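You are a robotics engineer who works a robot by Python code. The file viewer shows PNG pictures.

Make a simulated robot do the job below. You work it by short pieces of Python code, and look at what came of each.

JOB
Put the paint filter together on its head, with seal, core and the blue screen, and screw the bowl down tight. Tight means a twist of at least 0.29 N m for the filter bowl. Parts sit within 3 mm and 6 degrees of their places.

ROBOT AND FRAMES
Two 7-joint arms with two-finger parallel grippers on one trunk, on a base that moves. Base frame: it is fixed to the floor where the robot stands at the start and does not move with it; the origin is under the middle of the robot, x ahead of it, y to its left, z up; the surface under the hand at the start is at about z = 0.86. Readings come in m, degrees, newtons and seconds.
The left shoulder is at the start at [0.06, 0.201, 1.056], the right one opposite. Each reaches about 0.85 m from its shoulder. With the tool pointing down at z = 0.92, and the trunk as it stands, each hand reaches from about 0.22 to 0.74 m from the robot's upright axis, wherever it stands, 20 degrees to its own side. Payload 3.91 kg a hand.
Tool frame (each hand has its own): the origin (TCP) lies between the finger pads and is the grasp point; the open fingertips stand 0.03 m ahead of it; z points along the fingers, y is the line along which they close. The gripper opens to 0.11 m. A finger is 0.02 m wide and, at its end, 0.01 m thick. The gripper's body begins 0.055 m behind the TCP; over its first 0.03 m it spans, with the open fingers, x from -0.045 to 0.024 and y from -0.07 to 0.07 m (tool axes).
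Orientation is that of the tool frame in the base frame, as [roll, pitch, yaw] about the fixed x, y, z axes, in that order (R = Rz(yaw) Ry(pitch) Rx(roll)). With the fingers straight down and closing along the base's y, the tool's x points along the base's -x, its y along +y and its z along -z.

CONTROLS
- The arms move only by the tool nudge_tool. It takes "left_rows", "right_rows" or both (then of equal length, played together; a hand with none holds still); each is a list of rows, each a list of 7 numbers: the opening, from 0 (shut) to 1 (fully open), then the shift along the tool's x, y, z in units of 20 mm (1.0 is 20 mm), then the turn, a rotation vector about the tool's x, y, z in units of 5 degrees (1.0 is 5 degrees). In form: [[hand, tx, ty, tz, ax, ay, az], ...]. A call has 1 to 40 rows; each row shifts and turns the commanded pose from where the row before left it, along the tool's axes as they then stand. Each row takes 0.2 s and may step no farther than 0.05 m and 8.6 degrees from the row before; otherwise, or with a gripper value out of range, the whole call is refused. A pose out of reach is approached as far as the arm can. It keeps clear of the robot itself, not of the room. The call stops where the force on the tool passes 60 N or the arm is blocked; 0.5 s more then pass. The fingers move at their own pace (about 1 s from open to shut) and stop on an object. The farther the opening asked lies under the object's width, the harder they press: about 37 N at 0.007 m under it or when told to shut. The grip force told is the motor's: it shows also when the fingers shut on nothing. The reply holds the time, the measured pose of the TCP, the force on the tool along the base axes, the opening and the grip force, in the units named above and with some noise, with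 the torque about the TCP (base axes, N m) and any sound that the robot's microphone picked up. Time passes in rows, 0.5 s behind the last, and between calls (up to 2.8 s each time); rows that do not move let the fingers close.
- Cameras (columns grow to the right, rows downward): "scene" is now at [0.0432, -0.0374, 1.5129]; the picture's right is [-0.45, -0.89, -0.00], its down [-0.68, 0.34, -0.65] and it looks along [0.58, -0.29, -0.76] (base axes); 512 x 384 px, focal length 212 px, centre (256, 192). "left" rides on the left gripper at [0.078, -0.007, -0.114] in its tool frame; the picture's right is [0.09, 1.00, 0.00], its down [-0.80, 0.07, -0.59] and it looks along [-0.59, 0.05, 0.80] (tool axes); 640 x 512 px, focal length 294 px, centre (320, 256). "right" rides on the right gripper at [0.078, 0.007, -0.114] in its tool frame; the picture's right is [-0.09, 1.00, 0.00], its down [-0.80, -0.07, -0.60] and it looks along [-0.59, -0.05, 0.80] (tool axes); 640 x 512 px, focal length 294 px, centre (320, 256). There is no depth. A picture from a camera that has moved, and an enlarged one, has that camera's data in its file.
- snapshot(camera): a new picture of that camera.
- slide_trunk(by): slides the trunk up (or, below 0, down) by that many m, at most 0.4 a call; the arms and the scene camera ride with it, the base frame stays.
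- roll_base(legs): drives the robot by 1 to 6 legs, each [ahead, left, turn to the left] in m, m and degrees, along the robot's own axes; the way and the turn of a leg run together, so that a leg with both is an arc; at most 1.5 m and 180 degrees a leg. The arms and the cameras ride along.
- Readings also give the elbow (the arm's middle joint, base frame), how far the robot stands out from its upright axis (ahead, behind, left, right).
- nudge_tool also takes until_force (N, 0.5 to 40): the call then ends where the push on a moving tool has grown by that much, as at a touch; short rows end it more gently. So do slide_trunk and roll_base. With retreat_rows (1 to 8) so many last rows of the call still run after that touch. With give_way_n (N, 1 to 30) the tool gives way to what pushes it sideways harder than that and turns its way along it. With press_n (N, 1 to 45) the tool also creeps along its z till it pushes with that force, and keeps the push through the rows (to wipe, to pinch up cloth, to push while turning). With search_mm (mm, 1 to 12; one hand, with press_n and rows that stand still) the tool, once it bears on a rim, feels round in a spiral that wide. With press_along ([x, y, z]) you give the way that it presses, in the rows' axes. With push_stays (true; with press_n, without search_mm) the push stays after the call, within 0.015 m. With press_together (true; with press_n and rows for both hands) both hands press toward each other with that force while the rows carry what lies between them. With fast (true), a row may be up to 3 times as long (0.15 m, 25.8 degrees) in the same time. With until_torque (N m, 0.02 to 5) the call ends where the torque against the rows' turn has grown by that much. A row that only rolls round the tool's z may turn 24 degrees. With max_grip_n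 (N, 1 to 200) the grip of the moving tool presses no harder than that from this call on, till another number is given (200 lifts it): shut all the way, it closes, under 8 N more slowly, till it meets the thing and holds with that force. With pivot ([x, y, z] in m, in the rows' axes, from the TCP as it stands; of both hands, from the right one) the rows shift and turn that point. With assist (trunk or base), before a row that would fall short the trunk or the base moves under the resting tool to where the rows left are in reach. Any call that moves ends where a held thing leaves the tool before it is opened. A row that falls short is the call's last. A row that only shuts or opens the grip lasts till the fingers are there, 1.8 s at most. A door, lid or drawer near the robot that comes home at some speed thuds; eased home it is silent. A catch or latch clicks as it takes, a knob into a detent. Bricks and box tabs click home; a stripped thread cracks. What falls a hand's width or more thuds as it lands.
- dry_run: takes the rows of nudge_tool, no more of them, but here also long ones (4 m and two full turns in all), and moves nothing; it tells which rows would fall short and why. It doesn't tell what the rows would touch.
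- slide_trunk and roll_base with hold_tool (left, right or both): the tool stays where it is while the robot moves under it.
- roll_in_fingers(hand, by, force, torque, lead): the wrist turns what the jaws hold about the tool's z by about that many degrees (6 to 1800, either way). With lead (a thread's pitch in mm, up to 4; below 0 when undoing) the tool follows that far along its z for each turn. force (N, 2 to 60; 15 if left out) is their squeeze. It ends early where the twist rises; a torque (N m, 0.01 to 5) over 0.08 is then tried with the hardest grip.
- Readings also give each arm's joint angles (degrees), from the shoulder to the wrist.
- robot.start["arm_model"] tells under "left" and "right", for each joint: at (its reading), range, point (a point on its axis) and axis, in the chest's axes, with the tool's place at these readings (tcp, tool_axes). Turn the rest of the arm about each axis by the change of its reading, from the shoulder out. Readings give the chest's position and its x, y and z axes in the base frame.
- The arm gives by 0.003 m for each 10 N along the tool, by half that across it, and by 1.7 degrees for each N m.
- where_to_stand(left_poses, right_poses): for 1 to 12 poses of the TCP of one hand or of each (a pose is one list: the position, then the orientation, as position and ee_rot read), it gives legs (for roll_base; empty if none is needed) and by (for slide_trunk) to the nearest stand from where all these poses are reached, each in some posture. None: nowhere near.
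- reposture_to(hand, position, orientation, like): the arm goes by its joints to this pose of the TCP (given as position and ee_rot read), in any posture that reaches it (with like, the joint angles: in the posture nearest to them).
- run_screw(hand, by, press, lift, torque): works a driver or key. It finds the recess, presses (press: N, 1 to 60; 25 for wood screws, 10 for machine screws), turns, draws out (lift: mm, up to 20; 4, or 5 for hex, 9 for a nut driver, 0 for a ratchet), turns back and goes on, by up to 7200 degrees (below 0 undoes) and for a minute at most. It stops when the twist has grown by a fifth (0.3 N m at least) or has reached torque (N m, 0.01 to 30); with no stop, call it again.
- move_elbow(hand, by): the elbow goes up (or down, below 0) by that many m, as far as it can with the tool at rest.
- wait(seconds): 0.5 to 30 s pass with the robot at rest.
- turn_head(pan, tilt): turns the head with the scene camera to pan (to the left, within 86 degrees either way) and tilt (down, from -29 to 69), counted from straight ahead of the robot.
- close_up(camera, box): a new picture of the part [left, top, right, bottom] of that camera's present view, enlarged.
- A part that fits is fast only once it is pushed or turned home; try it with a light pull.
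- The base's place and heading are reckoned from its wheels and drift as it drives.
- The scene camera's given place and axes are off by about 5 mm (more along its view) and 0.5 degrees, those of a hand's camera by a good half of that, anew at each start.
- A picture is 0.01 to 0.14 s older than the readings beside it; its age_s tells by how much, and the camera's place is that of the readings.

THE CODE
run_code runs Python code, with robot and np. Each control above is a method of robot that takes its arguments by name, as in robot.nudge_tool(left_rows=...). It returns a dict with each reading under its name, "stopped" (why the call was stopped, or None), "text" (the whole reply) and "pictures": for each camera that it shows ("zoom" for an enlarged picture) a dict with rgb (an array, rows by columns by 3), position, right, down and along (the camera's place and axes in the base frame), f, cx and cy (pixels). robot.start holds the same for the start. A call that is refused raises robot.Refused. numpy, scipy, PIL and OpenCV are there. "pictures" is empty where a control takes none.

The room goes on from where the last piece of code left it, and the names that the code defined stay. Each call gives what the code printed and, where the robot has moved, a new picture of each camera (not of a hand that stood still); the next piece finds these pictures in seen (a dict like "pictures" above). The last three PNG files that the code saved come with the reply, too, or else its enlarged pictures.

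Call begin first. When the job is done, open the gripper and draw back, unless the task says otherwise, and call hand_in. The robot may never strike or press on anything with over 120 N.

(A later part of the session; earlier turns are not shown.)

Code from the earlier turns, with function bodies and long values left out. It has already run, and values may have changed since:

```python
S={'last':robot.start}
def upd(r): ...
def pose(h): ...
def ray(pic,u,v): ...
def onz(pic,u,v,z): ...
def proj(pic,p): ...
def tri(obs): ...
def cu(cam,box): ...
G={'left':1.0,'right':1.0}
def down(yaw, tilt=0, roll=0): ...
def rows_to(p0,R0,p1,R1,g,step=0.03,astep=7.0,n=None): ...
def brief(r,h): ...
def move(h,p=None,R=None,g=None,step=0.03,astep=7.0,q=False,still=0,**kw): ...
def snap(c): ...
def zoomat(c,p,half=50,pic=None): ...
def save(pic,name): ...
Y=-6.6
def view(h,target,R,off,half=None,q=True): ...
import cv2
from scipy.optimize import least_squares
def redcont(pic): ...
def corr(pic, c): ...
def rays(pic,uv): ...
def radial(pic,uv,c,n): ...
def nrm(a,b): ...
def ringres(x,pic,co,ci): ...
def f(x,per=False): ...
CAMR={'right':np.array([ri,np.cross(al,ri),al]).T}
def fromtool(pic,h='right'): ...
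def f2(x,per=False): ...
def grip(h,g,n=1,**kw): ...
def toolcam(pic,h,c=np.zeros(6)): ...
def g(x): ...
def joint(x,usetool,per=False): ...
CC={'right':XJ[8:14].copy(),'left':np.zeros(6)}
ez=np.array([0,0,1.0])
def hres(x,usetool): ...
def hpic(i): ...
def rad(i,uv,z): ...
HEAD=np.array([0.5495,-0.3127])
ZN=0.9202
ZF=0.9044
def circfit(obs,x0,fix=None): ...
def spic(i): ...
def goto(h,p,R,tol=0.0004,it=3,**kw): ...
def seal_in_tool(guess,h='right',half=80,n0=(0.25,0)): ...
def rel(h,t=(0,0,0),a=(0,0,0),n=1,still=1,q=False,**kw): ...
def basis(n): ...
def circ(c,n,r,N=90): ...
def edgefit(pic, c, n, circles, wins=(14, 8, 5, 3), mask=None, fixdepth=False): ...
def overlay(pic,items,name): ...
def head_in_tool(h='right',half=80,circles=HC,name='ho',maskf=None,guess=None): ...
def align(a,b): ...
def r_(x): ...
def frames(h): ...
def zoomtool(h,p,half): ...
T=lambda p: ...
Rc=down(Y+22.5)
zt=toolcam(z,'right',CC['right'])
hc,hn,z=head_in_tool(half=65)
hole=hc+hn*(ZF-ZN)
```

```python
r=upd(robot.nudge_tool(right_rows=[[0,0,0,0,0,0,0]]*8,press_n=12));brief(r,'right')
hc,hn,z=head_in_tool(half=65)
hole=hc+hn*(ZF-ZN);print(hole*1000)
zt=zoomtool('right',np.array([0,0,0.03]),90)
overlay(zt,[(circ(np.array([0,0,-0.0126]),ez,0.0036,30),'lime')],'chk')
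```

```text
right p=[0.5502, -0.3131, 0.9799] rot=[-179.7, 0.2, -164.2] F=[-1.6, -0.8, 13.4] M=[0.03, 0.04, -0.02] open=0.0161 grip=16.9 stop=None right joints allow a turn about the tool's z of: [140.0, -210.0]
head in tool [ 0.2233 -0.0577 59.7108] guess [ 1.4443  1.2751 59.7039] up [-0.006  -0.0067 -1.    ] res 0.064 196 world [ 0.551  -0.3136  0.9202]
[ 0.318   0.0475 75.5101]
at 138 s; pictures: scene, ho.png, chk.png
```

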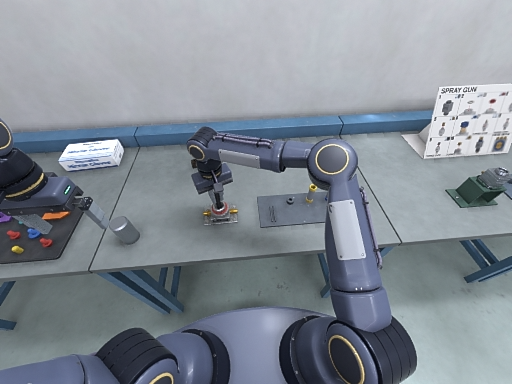

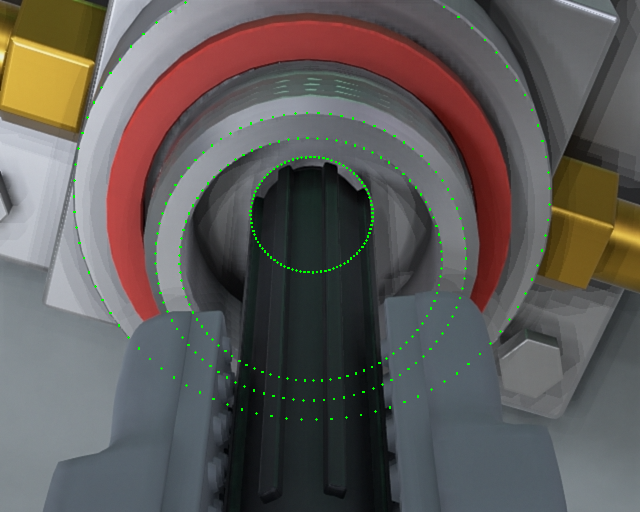

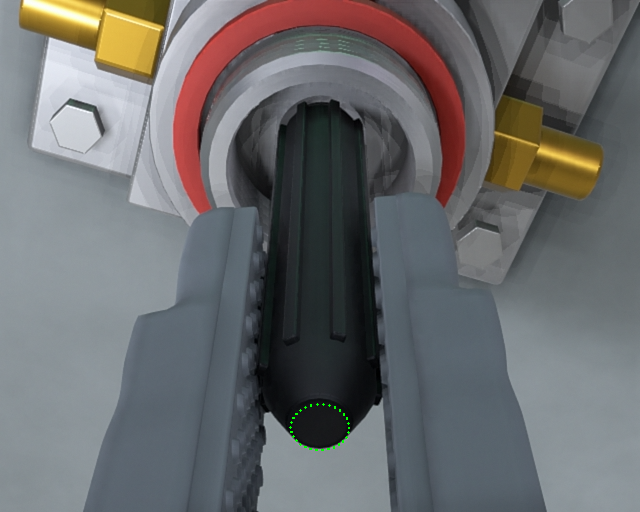

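```python
r=upd(robot.wait(seconds=0.5));brief(r,'right')
grip('right',0.42,3)
rel('right',[0,0,-0.075],n=5)
pic,wp,tp,Rw,tw=frames('right')
zt=zoomtool('right',T(np.r_[HEAD,0.95]),70)
overlay(zt,[(circ(T(np.r_[HEAD,0.9915]),ez,0.0036,30),'lime'),(circ(T(np.r_[HEAD,ZN]),ez,0.0169,30),'cyan')],'chk0')
BLUE=np.array([0.5295,-0.7289]);ZB=0.9484
Rb=down(Y-10)
move('right',np.r_[BLUE,1.05],Rb,q=True)
goto('right',np.r_[BLUE,ZB+0.04],Rb,it=0)
def tube_in_tool(guess,h='right',half=60):
    pic,wp,tp,Rw,tw=frames(h);n=Rw.T@ez
    if guess is None: guess=Rw.T@(np.r_[BLUE,ZB]-tw)
    zt=zoomtool(h,guess,half)
    return zt,guess,n
zt,g0,n=tube_in_tool(None);print(g0)
overlay(zt,[(circ(g0,n,0.0119,40),'lime'),(circ(g0,n,0.0091,40),'yellow')],'chk')
```

```text
right p=[0.5502, -0.3132, 0.9799] rot=[-179.7, 0.2, -164.2] F=[-0.9, -0.3, 12.1] M=[-0.01, 0.03, 0.03] open=0.0161 grip=17.4 stop=None 
right p=[0.5501, -0.313, 0.9803] rot=[-179.7, 0.0, -164.2] F=[0.0, 0.3, -0.5] M=[0.03, -0.01, 0.01] open=0.0459 grip=0.0 stop=None right joints allow a turn about the tool's z of: [140.0, -210.0]
right p=[0.5504, -0.3124, 1.0497] rot=[-179.7, 0.0, -164.2] F=[-0.6, 0.3, 0.0] M=[-0.02, -0.01, -0.03] open=0.0459 grip=0.1 stop=None right joints allow a turn about the tool's z of: [150.0, -210.0]
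right p=[0.5282, -0.7278, 0.9877] rot=[-179.7, 0.2, 163.3] F=[0.3, 0.0, 0.5] M=[-0.03, -0.01, -0.01] open=0.0459 grip=0.0 stop=None right joints allow a turn about the tool's z of: [160.0, -210.0]
[-0.0016  0.0015  0.0402]
at 146 s; pictures: scene, right, chk0.png, chk.png
```

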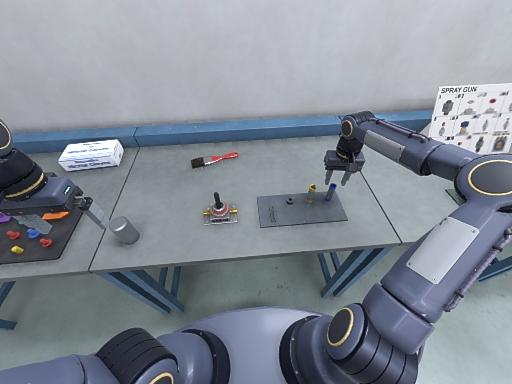

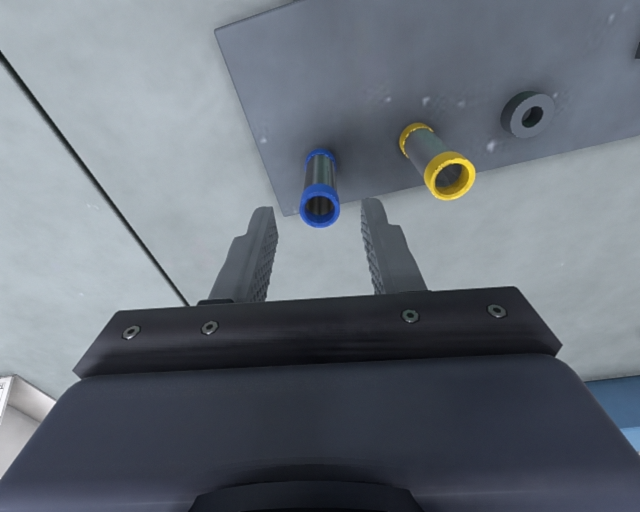

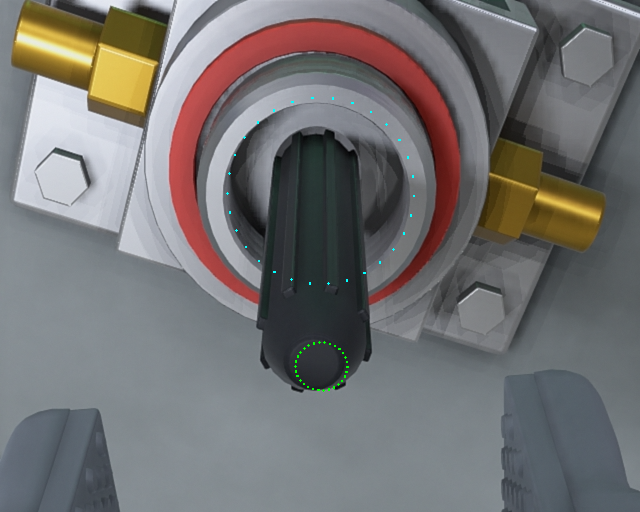

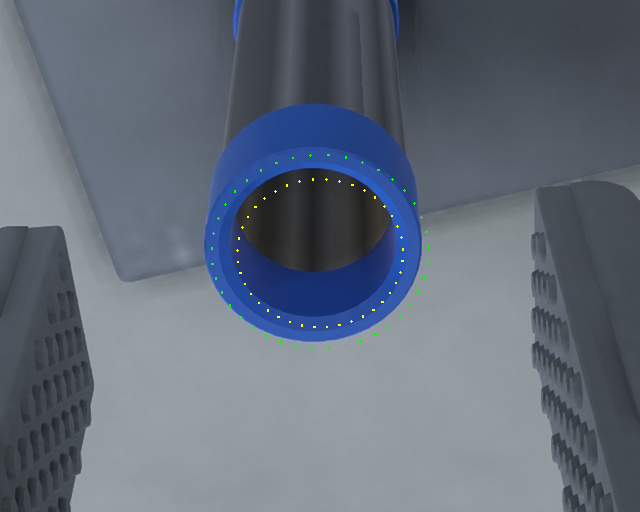

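```python
def r_(x): return np.r_[radial(zt,np.array([(204,243),(422,243),(312,147),(314,342)],float),x,n)-0.0119,radial(zt,np.array([(232,241),(397,241),(313,168),(315,317)],float),x-n*0.0008,n)-0.0091]*1000
s=least_squares(r_,g0,x_scale=0.001);c=s.x;print(c*1000,s.fun)
rel('right',[c[0],c[1],0.0],n=1,still=0,q=True)
rel('right',[0,0,c[2]+0.003],n=8,until_force=3)
zt,g0,n=tube_in_tool(np.array([0,0,0.02]),half=90)
overlay(zt,[(circ(np.array([0,0,-0.003]),ez,0.0119,40),'lime'),(circ(np.array([0,0,-0.0022]),ez,0.0091,40),'yellow'),(circ(np.array([0,0,0.076]),ez,0.0119,40),'red')],'chk')
```

```text
[-0.5036  0.838  40.106 ] [ 0.0859 -0.0751 -0.0012  0.0233 -0.1312  0.0298  0.0414  0.012 ]
right p=[0.5302, -0.726, 0.9453] rot=[-179.7, 0.2, 163.3] F=[0.6, -0.1, -0.4] M=[0.01, 0.02, 0.03] open=0.0459 grip=0.2 stop=None right joints allow a turn about the tool's z of: [210.0, -210.0]
at 149 s; pictures: scene, right, chk.png
```

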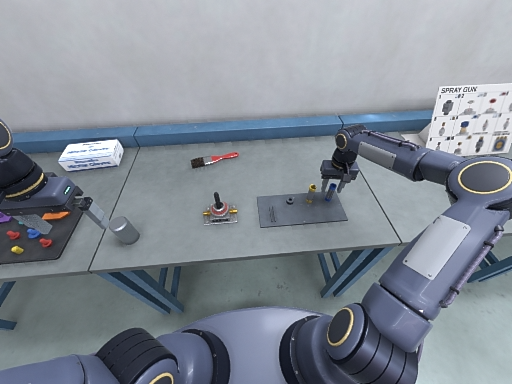

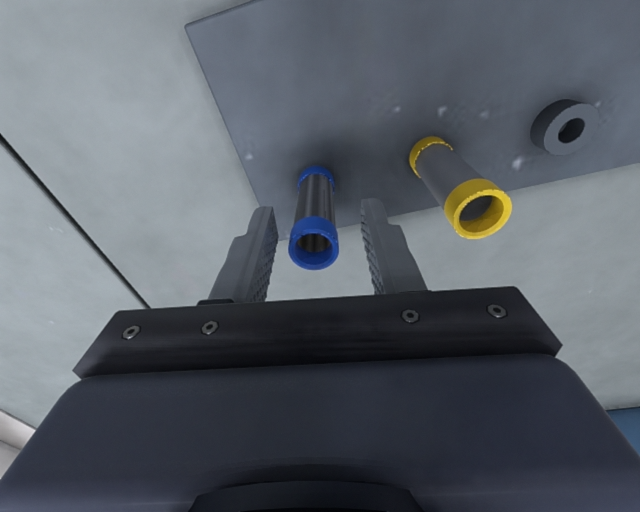

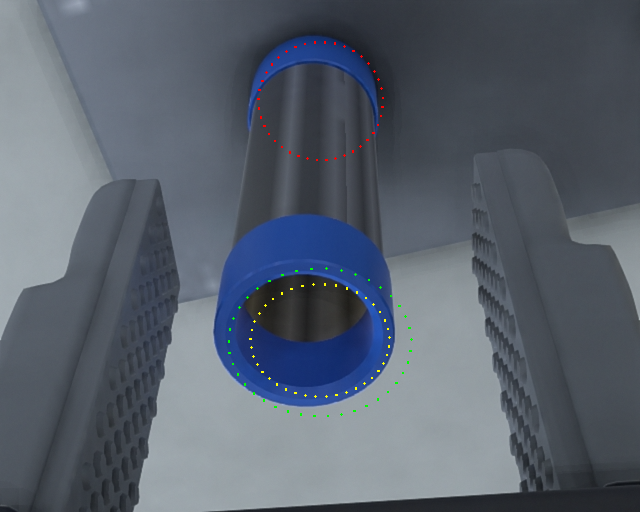

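```python
def bluemask(pic):
    a=pic['rgb'].astype(float);s=(a[...,2]-a[...,0])/(a.mean(2)+20);return cv2.GaussianBlur(s,(0,0),1.0)>0.45
def blue_top(guess,n,name='chk'):
    zt=zoomtool('right',np.array([0,0,0.02]),90)
    m=bluemask(zt).astype(np.uint8);cs,_=cv2.findContours(m,cv2.RETR_EXTERNAL,cv2.CHAIN_APPROX_NONE)
    u,v=proj(zt,guess);k=max(cs,key=lambda c:cv2.pointPolygonTest(c,(float(u),float(v)),True));pts=k[:,0,:]+0.5
    pts=pts[pts[:,1]>v+5][::3]
    s=least_squares(lambda x:np.r_[(radial(zt,pts,x,n)-0.0119)*1000,(x[2]-guess[2])*1000],guess,x_scale=0.001,loss='soft_l1',f_scale=0.1)
    c=s.x;print('blue top',c*1000,np.median(abs(s.fun)))
    overlay(zt,[(circ(c,n,0.0119,40),'lime'),(circ(c-n*0.079,n,0.0119,40),'red')],name)
    return c,zt
c,zt=blue_top(np.array([0.001,-0.002,-0.003]),n)
for i in range(3):
    if np.hypot(c[0],c[1])<0.0005:break
    rel('right',[c[0]*0.8,c[1]*0.8,0],n=1,still=2,q=True)
    c,zt=blue_top(np.array([0,0,c[2]]),n)
print(n)
```

```text
blue top [ 1.4773 -1.9848 -2.2806] 0.06767955332020753
blue top [-1.2726  0.0497 -2.0162] 0.0465704824034012
blue top [-0.3168 -0.0717 -1.913 ] 0.044067132533597876
[-0.0037 -0.0072 -1.    ]
at 150 s; pictures: scene, chk.png
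```

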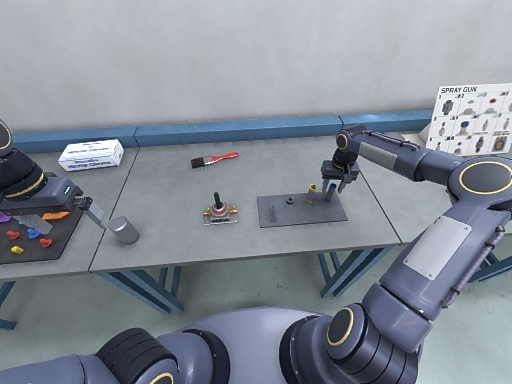

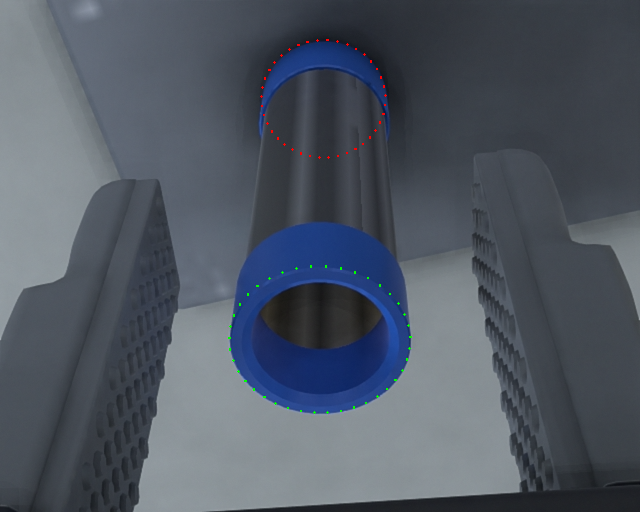

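```python
grip('right',0.28,2,max_grip_n=12)
grip('right',0.0,4,max_grip_n=12)
c,zt=blue_top(np.array([0,0,c[2]]),n,'chk0')
rel('right',[0,0,-0.012],n=4,still=0,q=True)
rel('right',[0,0,-0.13],n=7)
c,zt=blue_top(np.array([0,0,c[2]]),-ez)
```

```text
right p=[0.5294, -0.7277, 0.9449] rot=[-179.6, 0.0, 163.4] F=[0.5, -0.5, -0.5] M=[0.03, -0.01, -0.02] open=0.031 grip=0.0 stop=None right joints allow a turn about the tool's z of: [160.0, -210.0]
right p=[0.5286, -0.7286, 0.9465] rot=[-179.6, 0.1, 163.4] F=[0.5, -1.7, 2.2] M=[0.02, -0.03, 0.02] open=0.0229 grip=10.6 stop=None right joints allow a turn about the tool's z of: [160.0, -210.0]
blue top [ 0.4534 -0.0903 -1.8402] 0.0484654232636543
right p=[0.5289, -0.7285, 1.0888] rot=[-179.6, 0.1, 163.5] F=[-0.1, -0.2, -0.9] M=[0.0, 0.03, -0.02] open=0.0229 grip=10.5 stop=None right joints allow a turn about the tool's z of: [160.0, -200.0]
blue top [ 0.2942 -0.0458 -1.6403] 0.051157183980276785
at 157 s; pictures: scene, right, chk0.png, chk.png
```

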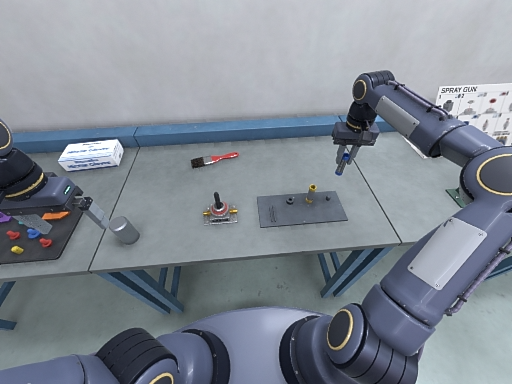

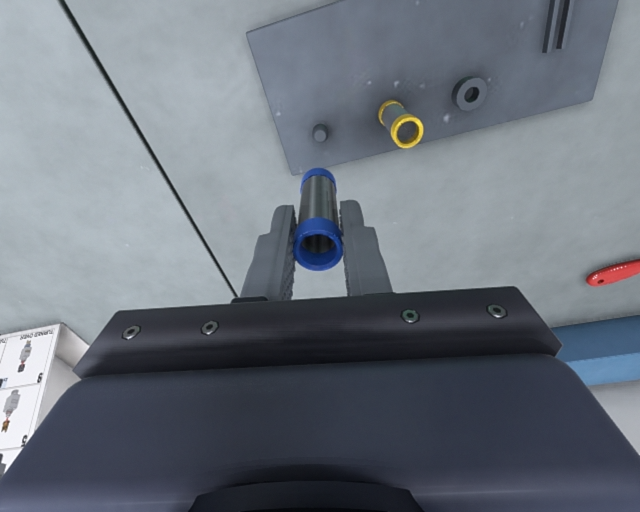

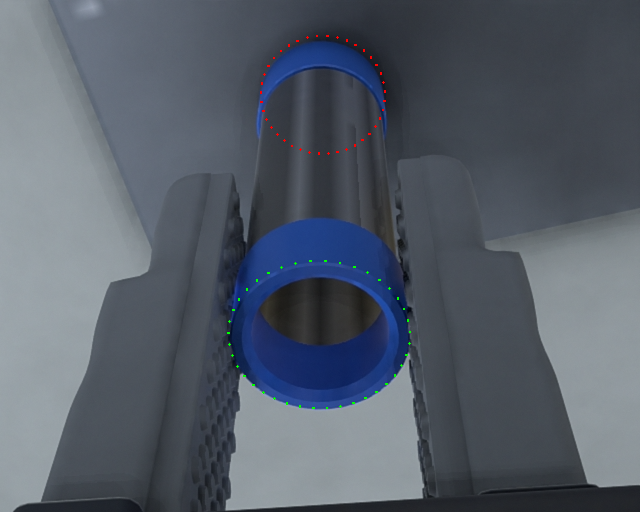

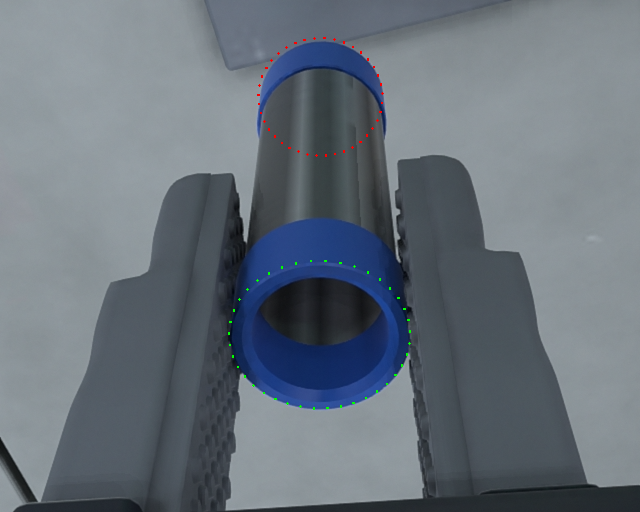

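```python
Rb=down(Y+10)
move('right',np.r_[HEAD,1.10],Rb,step=0.025,q=True)
goto('right',np.r_[HEAD,1.084],Rb,it=0,step=0.01)
HC2=[(0.0169,0),(0.0200,0),(0.0326,ZF-ZN)]
hc,hn,z=head_in_tool(half=55,circles=HC2)
zt=toolcam(z,'right',CC['right'])
tip=hc+hn*0.0715;print('tip',tip*1000)
overlay(zt,[(circ(tip,hn,0.0036,20),'lime'),(circ(np.array([-0.0003,0.0002,0.077]),ez,0.0119,40),'red')],'chk')
```

```text
right p=[0.5511, -0.3131, 1.0818] rot=[-179.9, 0.1, -176.6] F=[0.4, 0.0, 0.4] M=[0.01, 0.01, -0.01] open=0.0229 grip=10.2 stop=None right joints allow a turn about the tool's z of: [130.0, -220.0]
head in tool [  1.2453   0.3319 162.8616] guess [  1.2262   0.5209 163.3589] up [-0.0021  0.001  -1.    ] res 0.068 212 world [ 0.5495 -0.3129  0.9207]
tip [ 1.092   0.4027 91.3618]
at 163 s; pictures: scene, right, ho.png, chk.png
```

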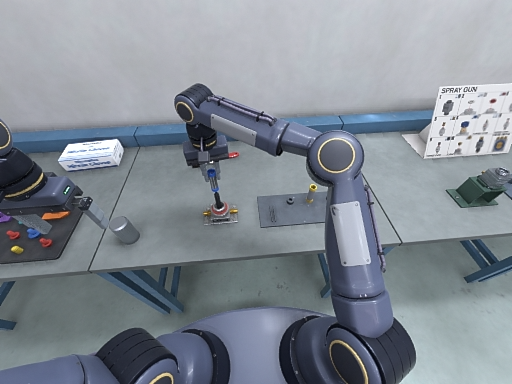

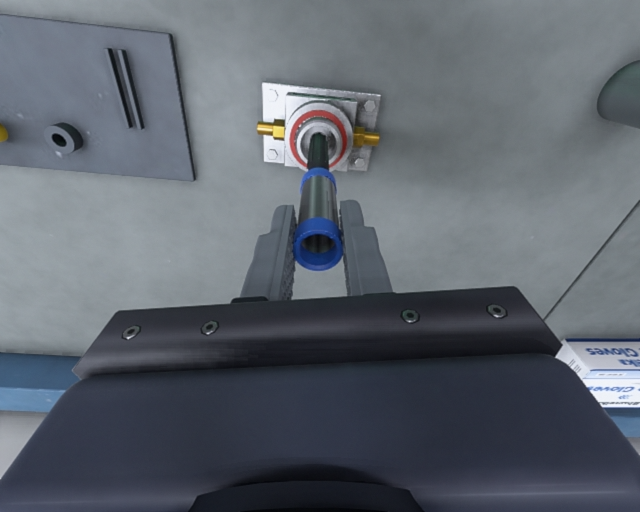

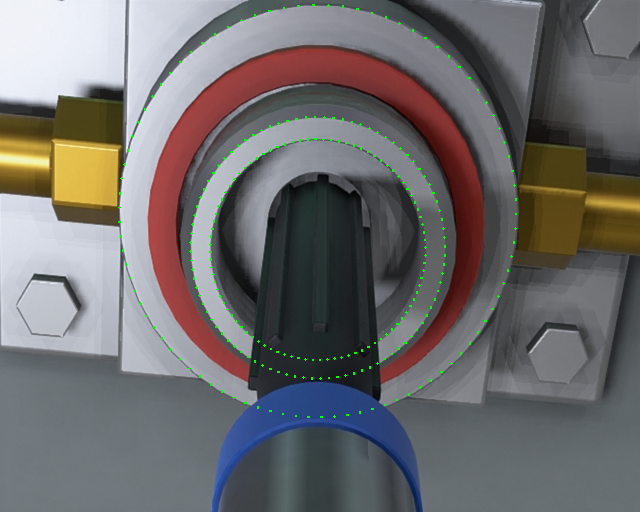

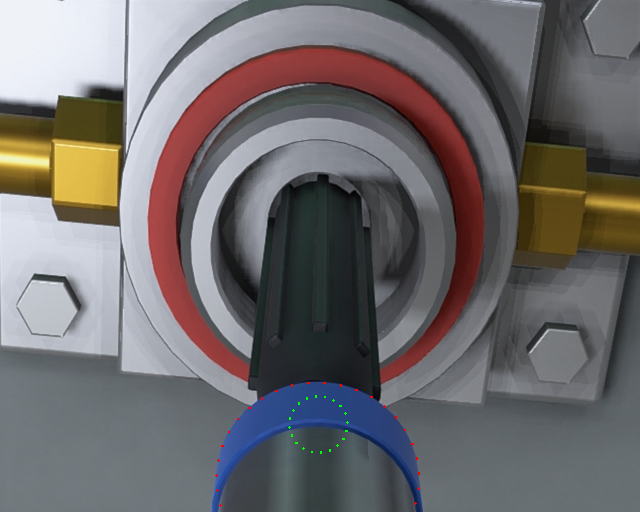

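```python
rel('right',[0.0013,0.0,0.005],n=2,still=0,q=True)
rel('right',[0,0,0.014],n=7,until_force=2.5)
hc,hn,z=head_in_tool(half=55,circles=HC2)
tip=hc+hn*0.0715;print('tip',tip*1000)
```

```text
right p=[0.5514, -0.3124, 1.0647] rot=[-180.0, -0.1, -176.7] F=[-0.1, -0.6, 0.3] M=[-0.04, -0.03, -0.02] open=0.0229 grip=11.0 stop=None right joints allow a turn about the tool's z of: [130.0, -220.0]
head in tool [  0.3903  -0.1556 144.8431] guess [  1.3695  -0.0595 146.443 ] up [-0.0019  0.     -1.    ] res 0.063 207 world [ 0.5505 -0.3127  0.9218]
tip [ 0.2574 -0.1555 73.3432]
at 165 s; pictures: scene, right, ho.png
```

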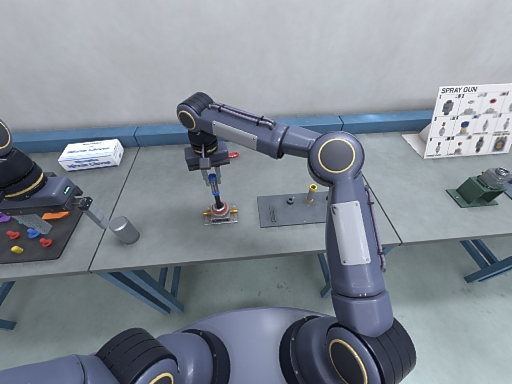

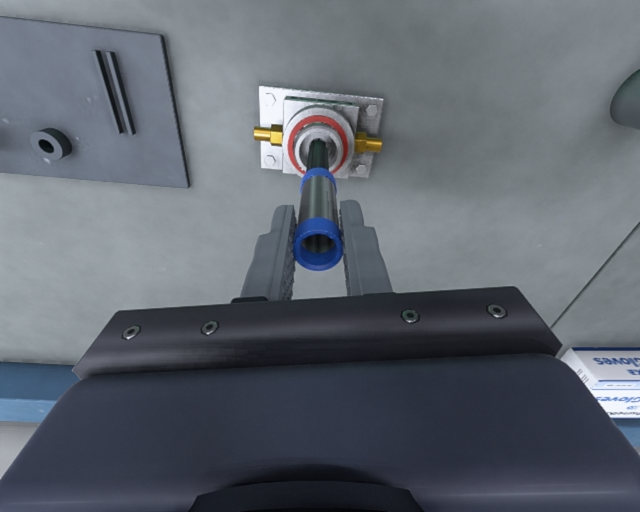

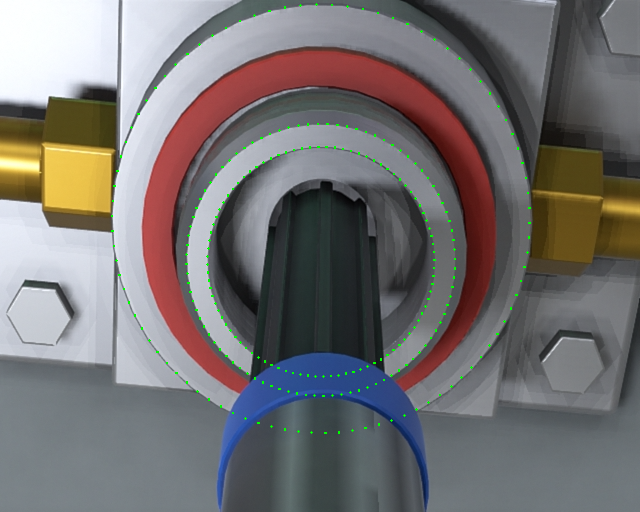

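```python
rel('right',[0.0003,-0.0002,0.012],n=8,until_force=4)
if not S['last']['stopped']: rel('right',[0,0,0.033],n=11,until_force=4)
hc,hn,z=head_in_tool(half=60,circles=HC2)
```

```text
right p=[0.5502, -0.3136, 1.053] rot=[-180.0, -0.1, -176.7] F=[-0.1, 0.5, -0.3] M=[-0.02, -0.02, -0.03] open=0.0229 grip=10.9 stop=None right joints allow a turn about the tool's z of: [130.0, -220.0]
right p=[0.5507, -0.3117, 1.02] rot=[-180.0, -0.1, -176.7] F=[0.1, 0.5, 0.2] M=[0.0, 0.02, 0.0] open=0.0229 grip=10.2 stop=None right joints allow a turn about the tool's z of: [130.0, -230.0]
head in tool [ 1.032  -0.0521 99.8522] guess [ 0.9121  0.5044 99.3356] up [-0.0016 -0.0013 -1.    ] res 0.063 173 world [ 0.5494 -0.3133  0.9197]
at 170 s; pictures: scene, right, ho.png
```

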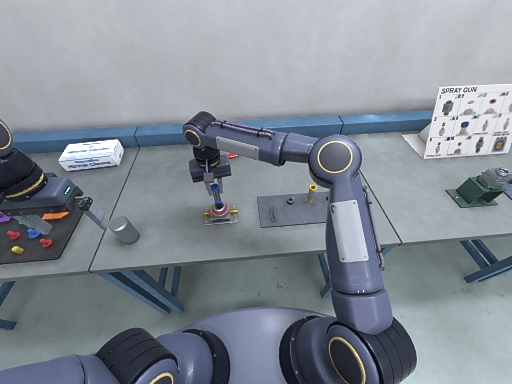

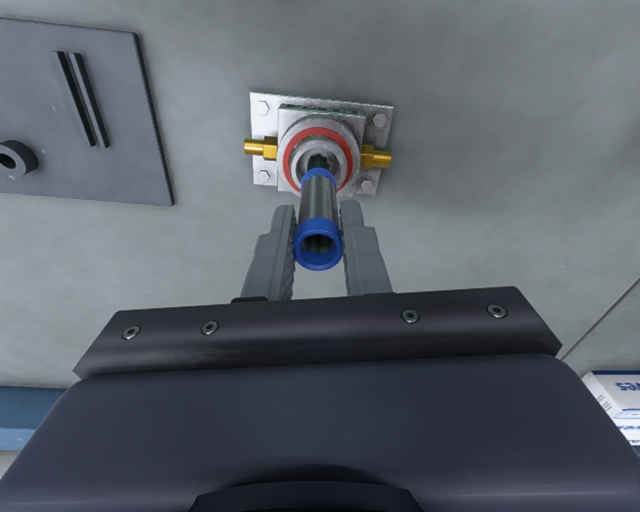

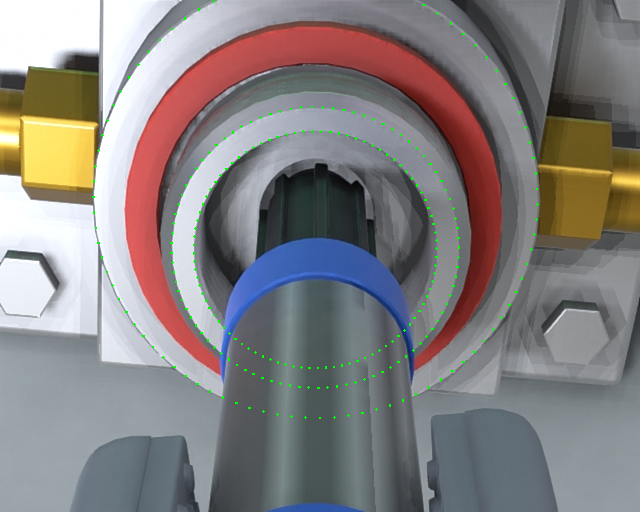

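```python
rel('right',[0.0007,0,0.032],n=10,until_force=4)
if not S['last']['stopped']: rel('right',[0,0,0.010],n=10,until_force=4)
hc,hn,z=head_in_tool(half=70,circles=HC2)
print('floor',(hc+hn*(ZF-ZN))*1000)
c,zt=blue_top(np.array([0,0,-0.0017]),-ez)
```

```text
right p=[0.5485, -0.3126, 0.9891] rot=[-180.0, -0.1, -176.7] F=[-0.2, 0.2, -0.1] M=[0.0, -0.01, 0.0] open=0.0229 grip=10.2 stop=None right joints allow a turn about the tool's z of: [130.0, -230.0]
right p=[0.5498, -0.3134, 0.9826] rot=[180.0, -0.1, -176.6] F=[-0.1, 0.0, -0.6] M=[0.01, 0.0, -0.01] open=0.0229 grip=9.9 stop=stopped in row 8 (right hand): the force on the tool changed by as much as was asked; the commanded pose now lies on the row's line, as far along as the tool got right joints allow a turn about the tool's z of: [130.0, -230.0] | stopped in row 8 (right hand): the force on the tool changed by as much as was asked; the commanded pose now lies on the row's line, as far along as the tool got
head in tool [-1.0314  0.4597 63.1217] guess [-0.8566  0.2889 64.0484] up [ 0.0007 -0.0001 -1.    ] res 0.055 143 world [ 0.5497 -0.3125  0.9211]
floor [-1.0419  0.461  78.9217]
blue top [ 0.2918 -0.0186 -1.6116] 0.05057198594455876
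at 174 s; pictures: scene, right, ho.png, chk.png
```

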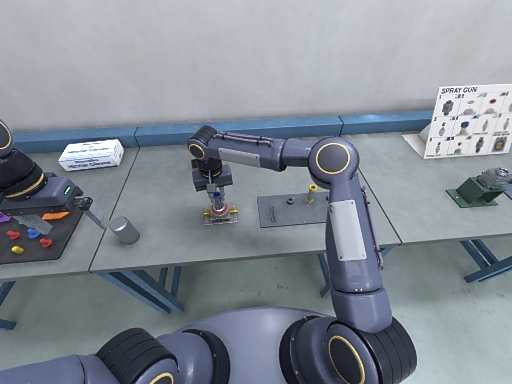

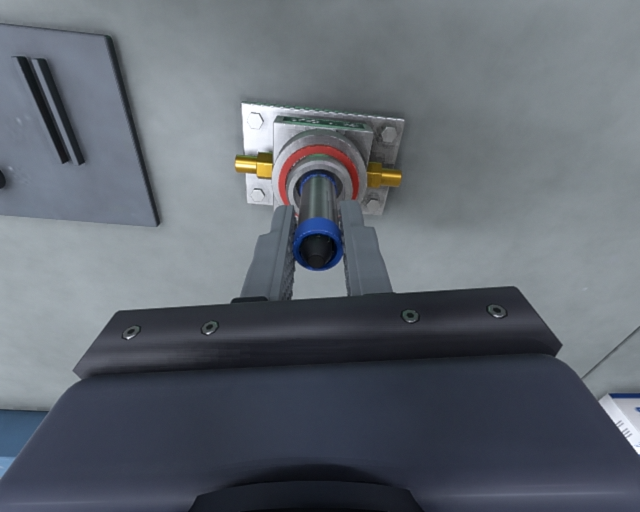

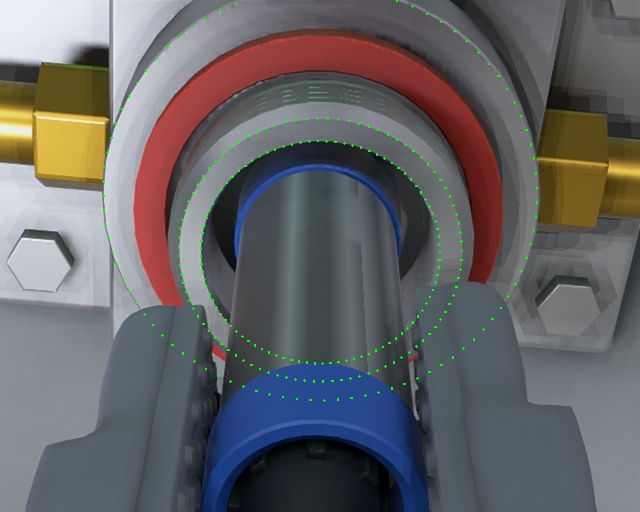

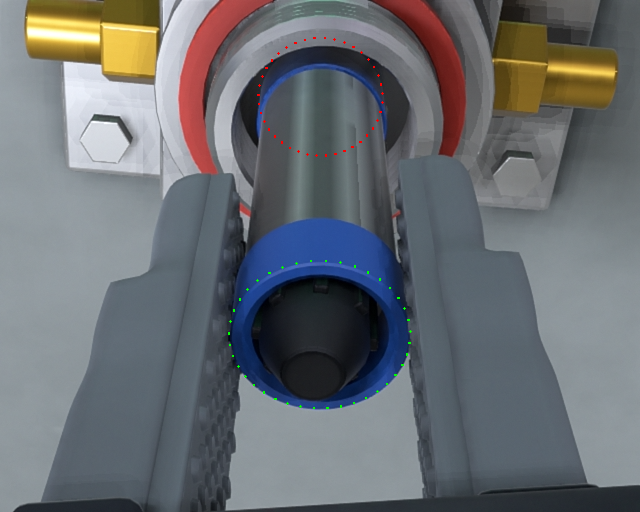

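```python
r=upd(robot.nudge_tool(right_rows=[[0,0,0,0,0,0,0]]*6,press_n=6));brief(r,'right')
hc,hn,z=head_in_tool(half=70,circles=HC2)
c,zt=blue_top(np.array([0,0,-0.0017]),-ez)
grip('right',0.45,3)
rel('right',[0,0,-0.08],n=5)
pic,z=view('right',np.r_[HEAD,0.94],down(Y+40,35),[-0.005,0,0.14],85)
save(z,'side')
```

```text
right p=[0.5498, -0.3133, 0.9826] rot=[-179.9, 0.0, -176.7] F=[-0.2, -0.8, 6.1] M=[-0.03, 0.08, 0.0] open=0.0229 grip=10.3 stop=None right joints allow a turn about the tool's z of: [130.0, -230.0]
head in tool [-0.9921  0.307  63.1209] guess [-0.8079  0.0456 64.0073] up [-0.0001  0.0003 -1.    ] res 0.051 141 world [ 0.5497 -0.3124  0.9211]
blue top [ 0.2839 -0.0171 -1.6074] 0.04896409151284361
right p=[0.5498, -0.3131, 0.9828] rot=[179.9, -0.2, -176.6] F=[0.5, 0.4, -0.5] M=[0.0, 0.0, 0.0] open=0.0495 grip=0.2 stop=None right joints allow a turn about the tool's z of: [130.0, -230.0]
right p=[0.5507, -0.3124, 1.0597] rot=[179.9, -0.2, -176.6] F=[-0.1, 0.0, -0.3] M=[-0.01, 0.02, 0.04] open=0.0495 grip=0.1 stop=None right joints allow a turn about the tool's z of: [130.0, -220.0]
at 181 s; pictures: scene, right, ho.png, chk.png, side.png
```

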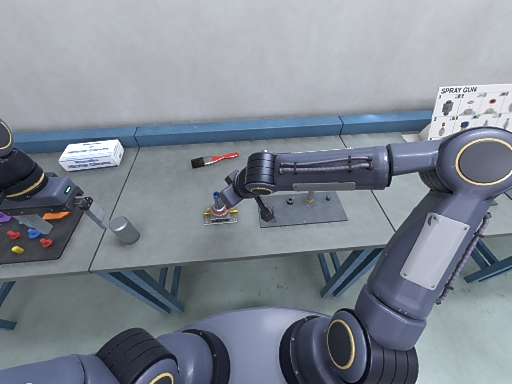

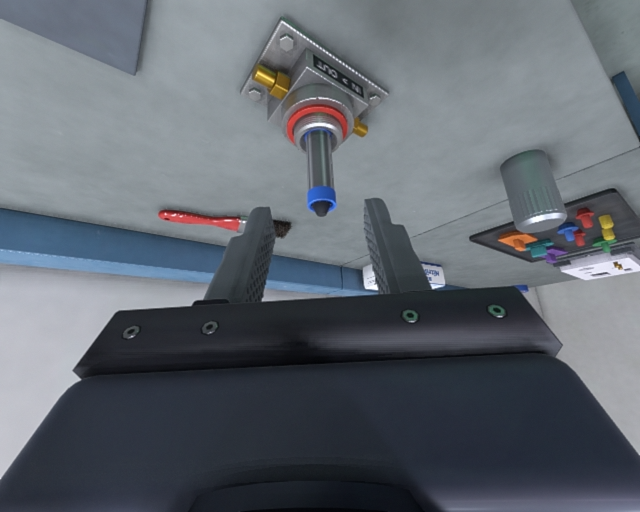

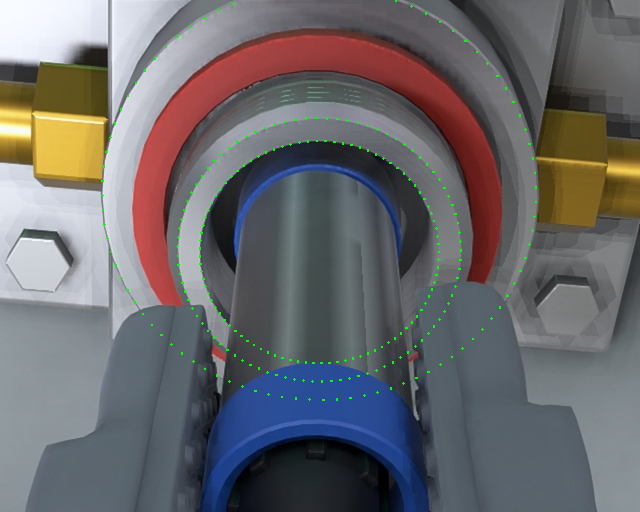

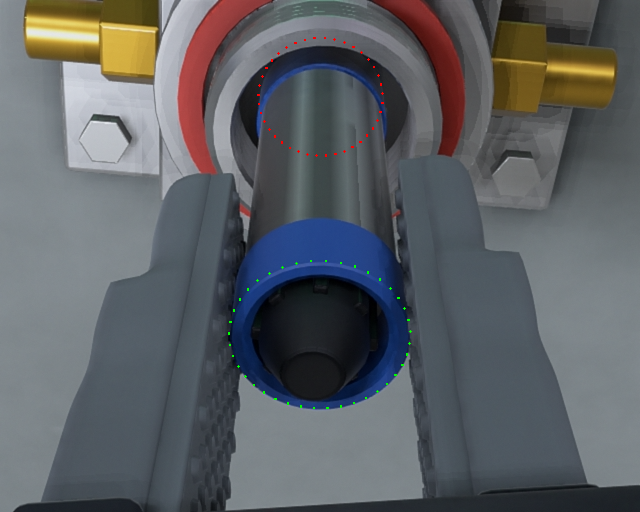

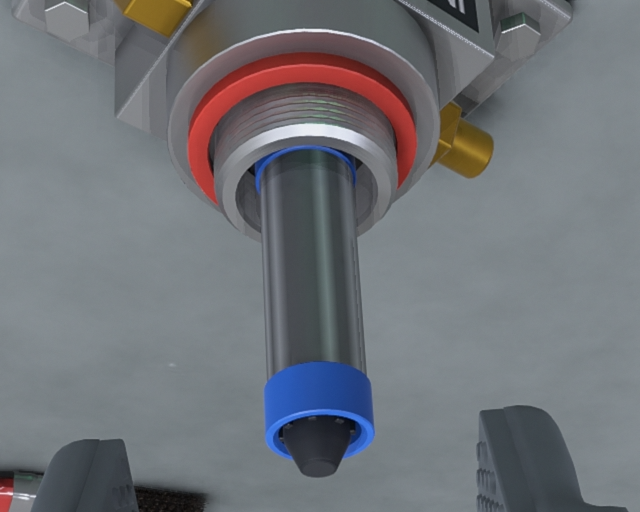

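```python
G['right']=1.0
Ro=down(Y+60,50)
po=np.r_[HEAD,0.93]-Ro.apply([-0.03,0,0.23]);print(po)
move('right',po,Ro)
LZ={}
LZ['oL']=cu('left',[150,170,256,255]);LZ['oR']=cu('left',[380,190,486,275])
save(np.hstack([LZ['oL']['rgb'],LZ['oR']['rgb']]),'fo')
grip('left',0.2,3)
LZ['c']=cu('left',[268,180,374,265]);LZ['copen']=S['last']['left_opening']
save(LZ['c'],'fc')
grip('left',1.0,3)
pl=snap('left');pp,RR=pose('left');print(RR.inv().apply(pl['along']),RR.inv().apply(pl['right']),RR.inv().apply(pl['position']-pp))
```

```text
[ 0.433  -0.4696  1.0549]
right p=[0.4316, -0.4719, 1.0526] rot=[179.6, 50.1, -127.0] F=[0.8, 0.6, -0.2] M=[-0.03, -0.02, -0.02] open=0.1103 grip=0.0 stop=None right joints allow a turn about the tool's z of: [260.0, -180.0]
left p=[0.3997, -0.0201, 1.15] rot=[179.8, -0.4, 173.3] F=[-0.4, -0.4, -0.4] M=[-0.01, 0.03, -0.02] open=0.0217 grip=0.0 stop=None left joints allow a turn about the tool's z of: [200.0, -180.0]
left p=[0.4, -0.019, 1.1499] rot=[179.9, 0.0, 173.3] F=[0.1, 0.7, 0.5] M=[-0.02, 0.02, 0.0] open=0.1097 grip=0.1 stop=None left joints allow a turn about the tool's z of: [200.0, -180.0]
[-0.591   0.0507  0.8051] [0.0874 0.9962 0.0013] [ 0.0789 -0.0082 -0.1141]
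at 187 s; pictures: scene, right, fo.png, fc.png
```

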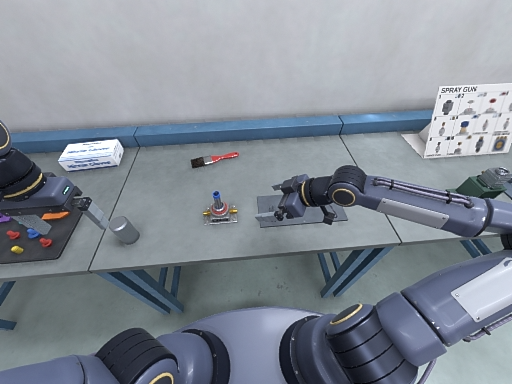

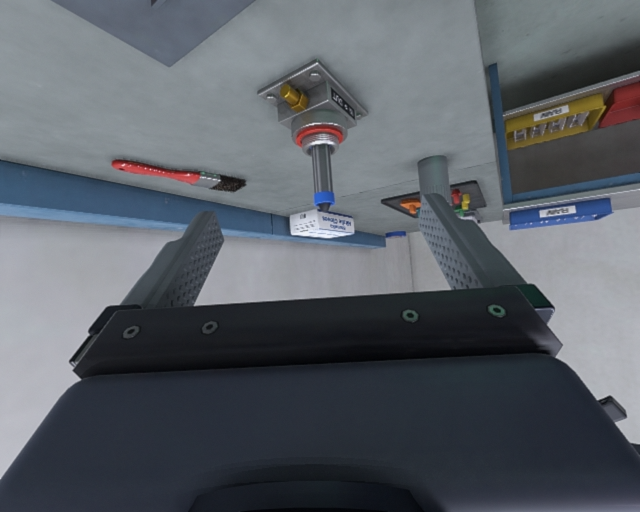

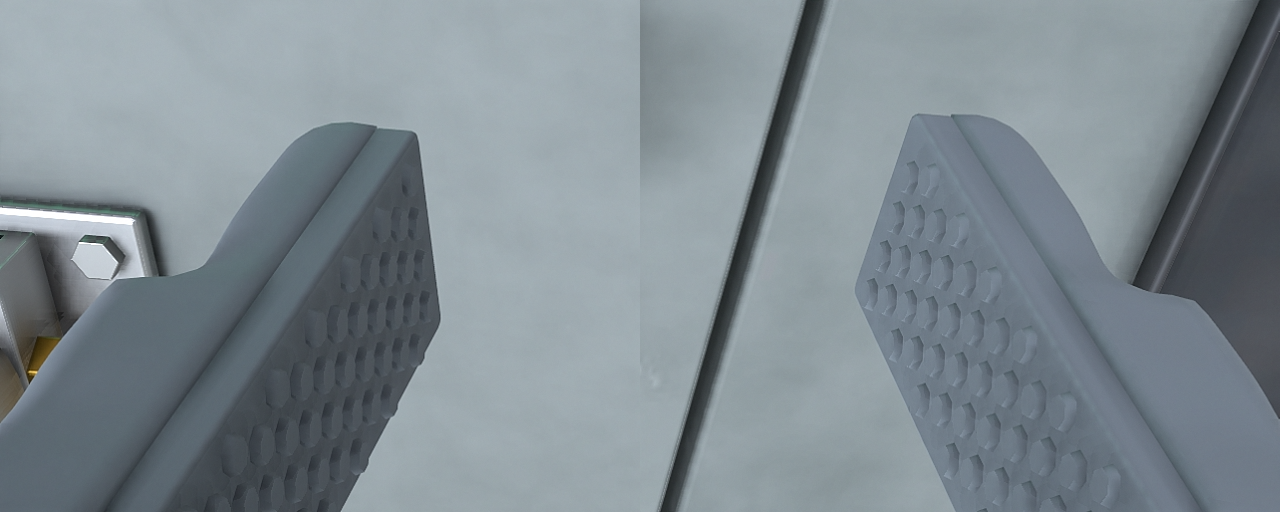

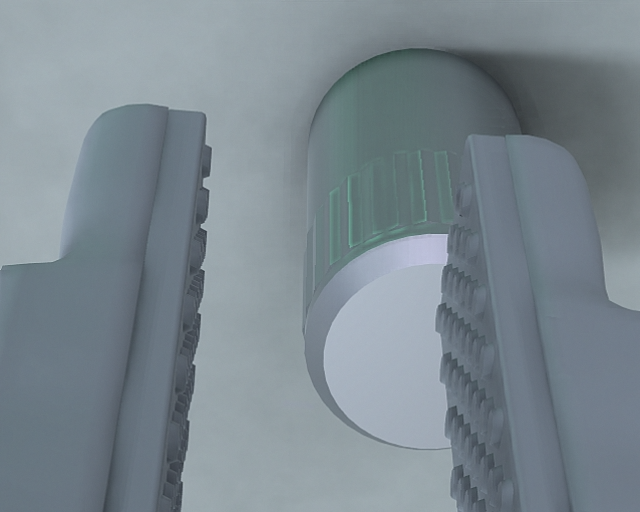

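```python
al=np.array([-0.5918,0.0525,0.8043]);ri=np.array([0.089,0.996,0.0]);ri-=al*(al@ri)/(al@al);al/=np.linalg.norm(al);ri/=np.linalg.norm(ri)
CAMR['left']=np.array([ri,np.cross(al,ri),al]).T
obsL=[('oL',416,132,1,-1,0.1099),('oL',441,319,-1,-1,0.1099),('oR',274,114,1,1,0.1099),('oR',215,291,-1,1,0.1099),('c',206,112,1,-1,0.0217),('c',467,135,1,1,0.0217)]
def gL(x):
    out=[]
    for k,u,v,sx,sy,op in obsL:
        out+=list(proj(toolcam(LZ[k],'left',x[:6]),[sx*x[6],sy*(op/2+x[7]),0.03])-[u,v])
    return np.r_[np.array(out)/1.5,x[3:6]/0.005]
s=least_squares(gL,np.r_[np.zeros(6),0.01,0.0005],x_scale=0.001)
print(s.x[:3]*1000,np.degrees(s.x[3:6]),s.x[6:]*1000,gL(s.x));CC['left']=s.x[:6].copy()
bowl0=np.array([0.508,0.003,0.93])
VW=[]
for yaw,tilt,off in [(Y,20,[-0.01,0,0.13]),(Y+70,0,[-0.01,0,0.12]),(Y-80,0,[-0.01,0,0.12])]:
    pic,z=view('left',bowl0,down(yaw,tilt),off,95); VW.append((pic,z));print(S['last']['left_joint angles'])
save(np.hstack([v[1]['rgb'] for v in VW]),'w0')
```

```text
[-0.3789 -0.3354 -1.6989] [-0.0027 -0.26   -0.1288] [9.56   0.8851] [ 0.3107 -0.4704 -0.7331  0.5311 -0.2201  0.2413 -0.1711 -0.5279  0.3388
  0.5297  0.4142 -0.3101 -0.0094 -0.9076 -0.4497]
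[-28.1, -8.5, -48.8, 112.8, -22.1, 48.3, -14.0]
[-23.8, 17.9, -50.7, 92.2, -4.8, 67.9, 47.2]
[-2.9, 14.6, -26.7, 89.8, -12.8, 69.7, -99.0]
at 196 s; pictures: scene, left, w0.png
```

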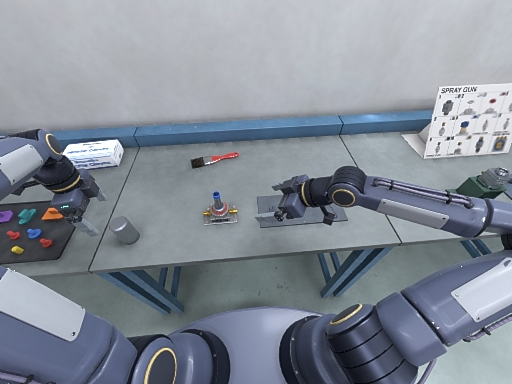

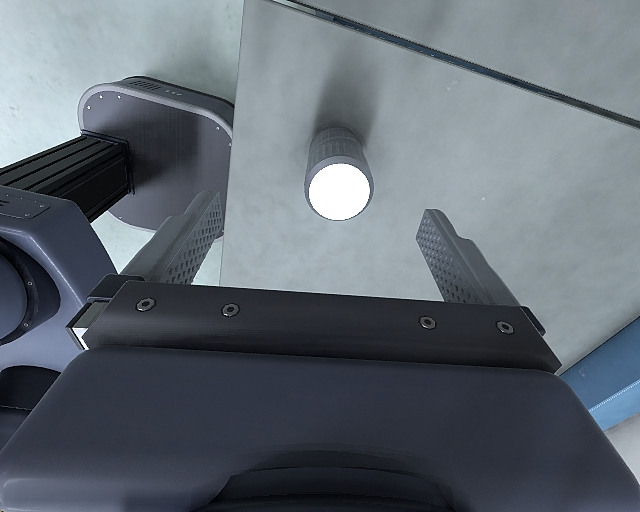

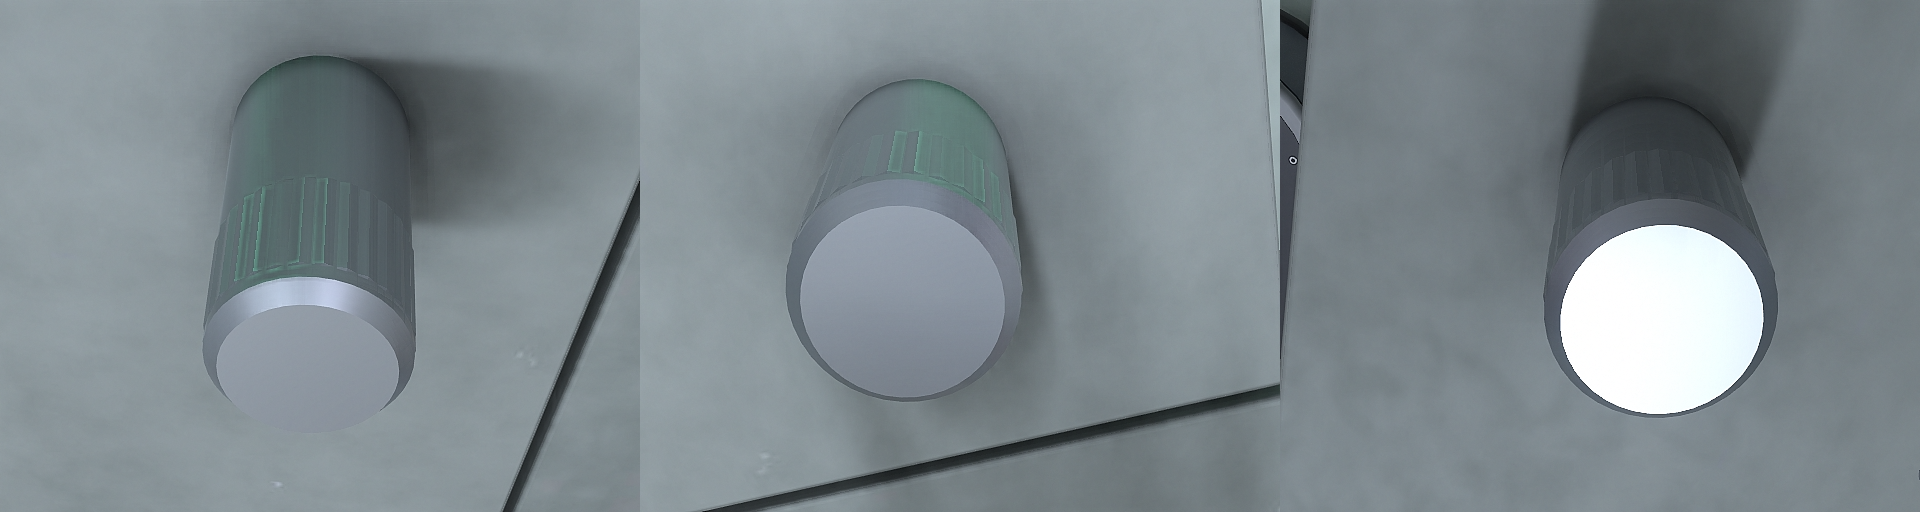

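```python
W=[corr(v[1],CC['left']) for v in VW]
xt,e=circfit([(W[0],[(216,371),(399,371),(306,305),(308,432)]),(W[1],[(160,301),(365,301),(262,206),(263,397)]),(W[2],[(280,320),(484,318),(383,225),(380,414)])],[0.508,0.003,0.96,0.022]);print(xt,e)
xc,e=circfit([(W[0],[(203,350),(416,350),(306,277)]),(W[1],[(146,290),(382,290),(262,179),(263,402)]),(W[2],[(264,308),(498,308),(383,198),(380,418)])],[0.508,0.003,0.96,0.026]);print(xc,e)
for z in (0.860,0.864,0.868):
    print(z,[radial(p,np.array([uv],float),np.array([xt[0],xt[1],z]),ez)*1000 for p,uv in zip(W,[(320,55),(276,79),(375,97)])])
for dz in (0.04,0.045,0.05): print(dz,radial(W[0],np.array([(314,176)],float),np.array([xt[0],xt[1],xt[2]-dz]),ez)*1000)
```

```text
[ 0.5219 -0.001   0.9565  0.023 ] 0.4388746606783034
[ 0.5219 -0.0009  0.9514  0.027 ] 0.42948646335768226
0.86 [array([27.223]), array([27.8328]), array([27.977])]
0.864 [array([29.5183]), array([28.687]), array([28.8521])]
0.868 [array([31.8146]), array([29.5422]), array([29.7288])]
0.04 [28.308]
0.045 [24.707]
0.05 [21.1085]
at 196 s; pictures: none, as the robot has not moved
```

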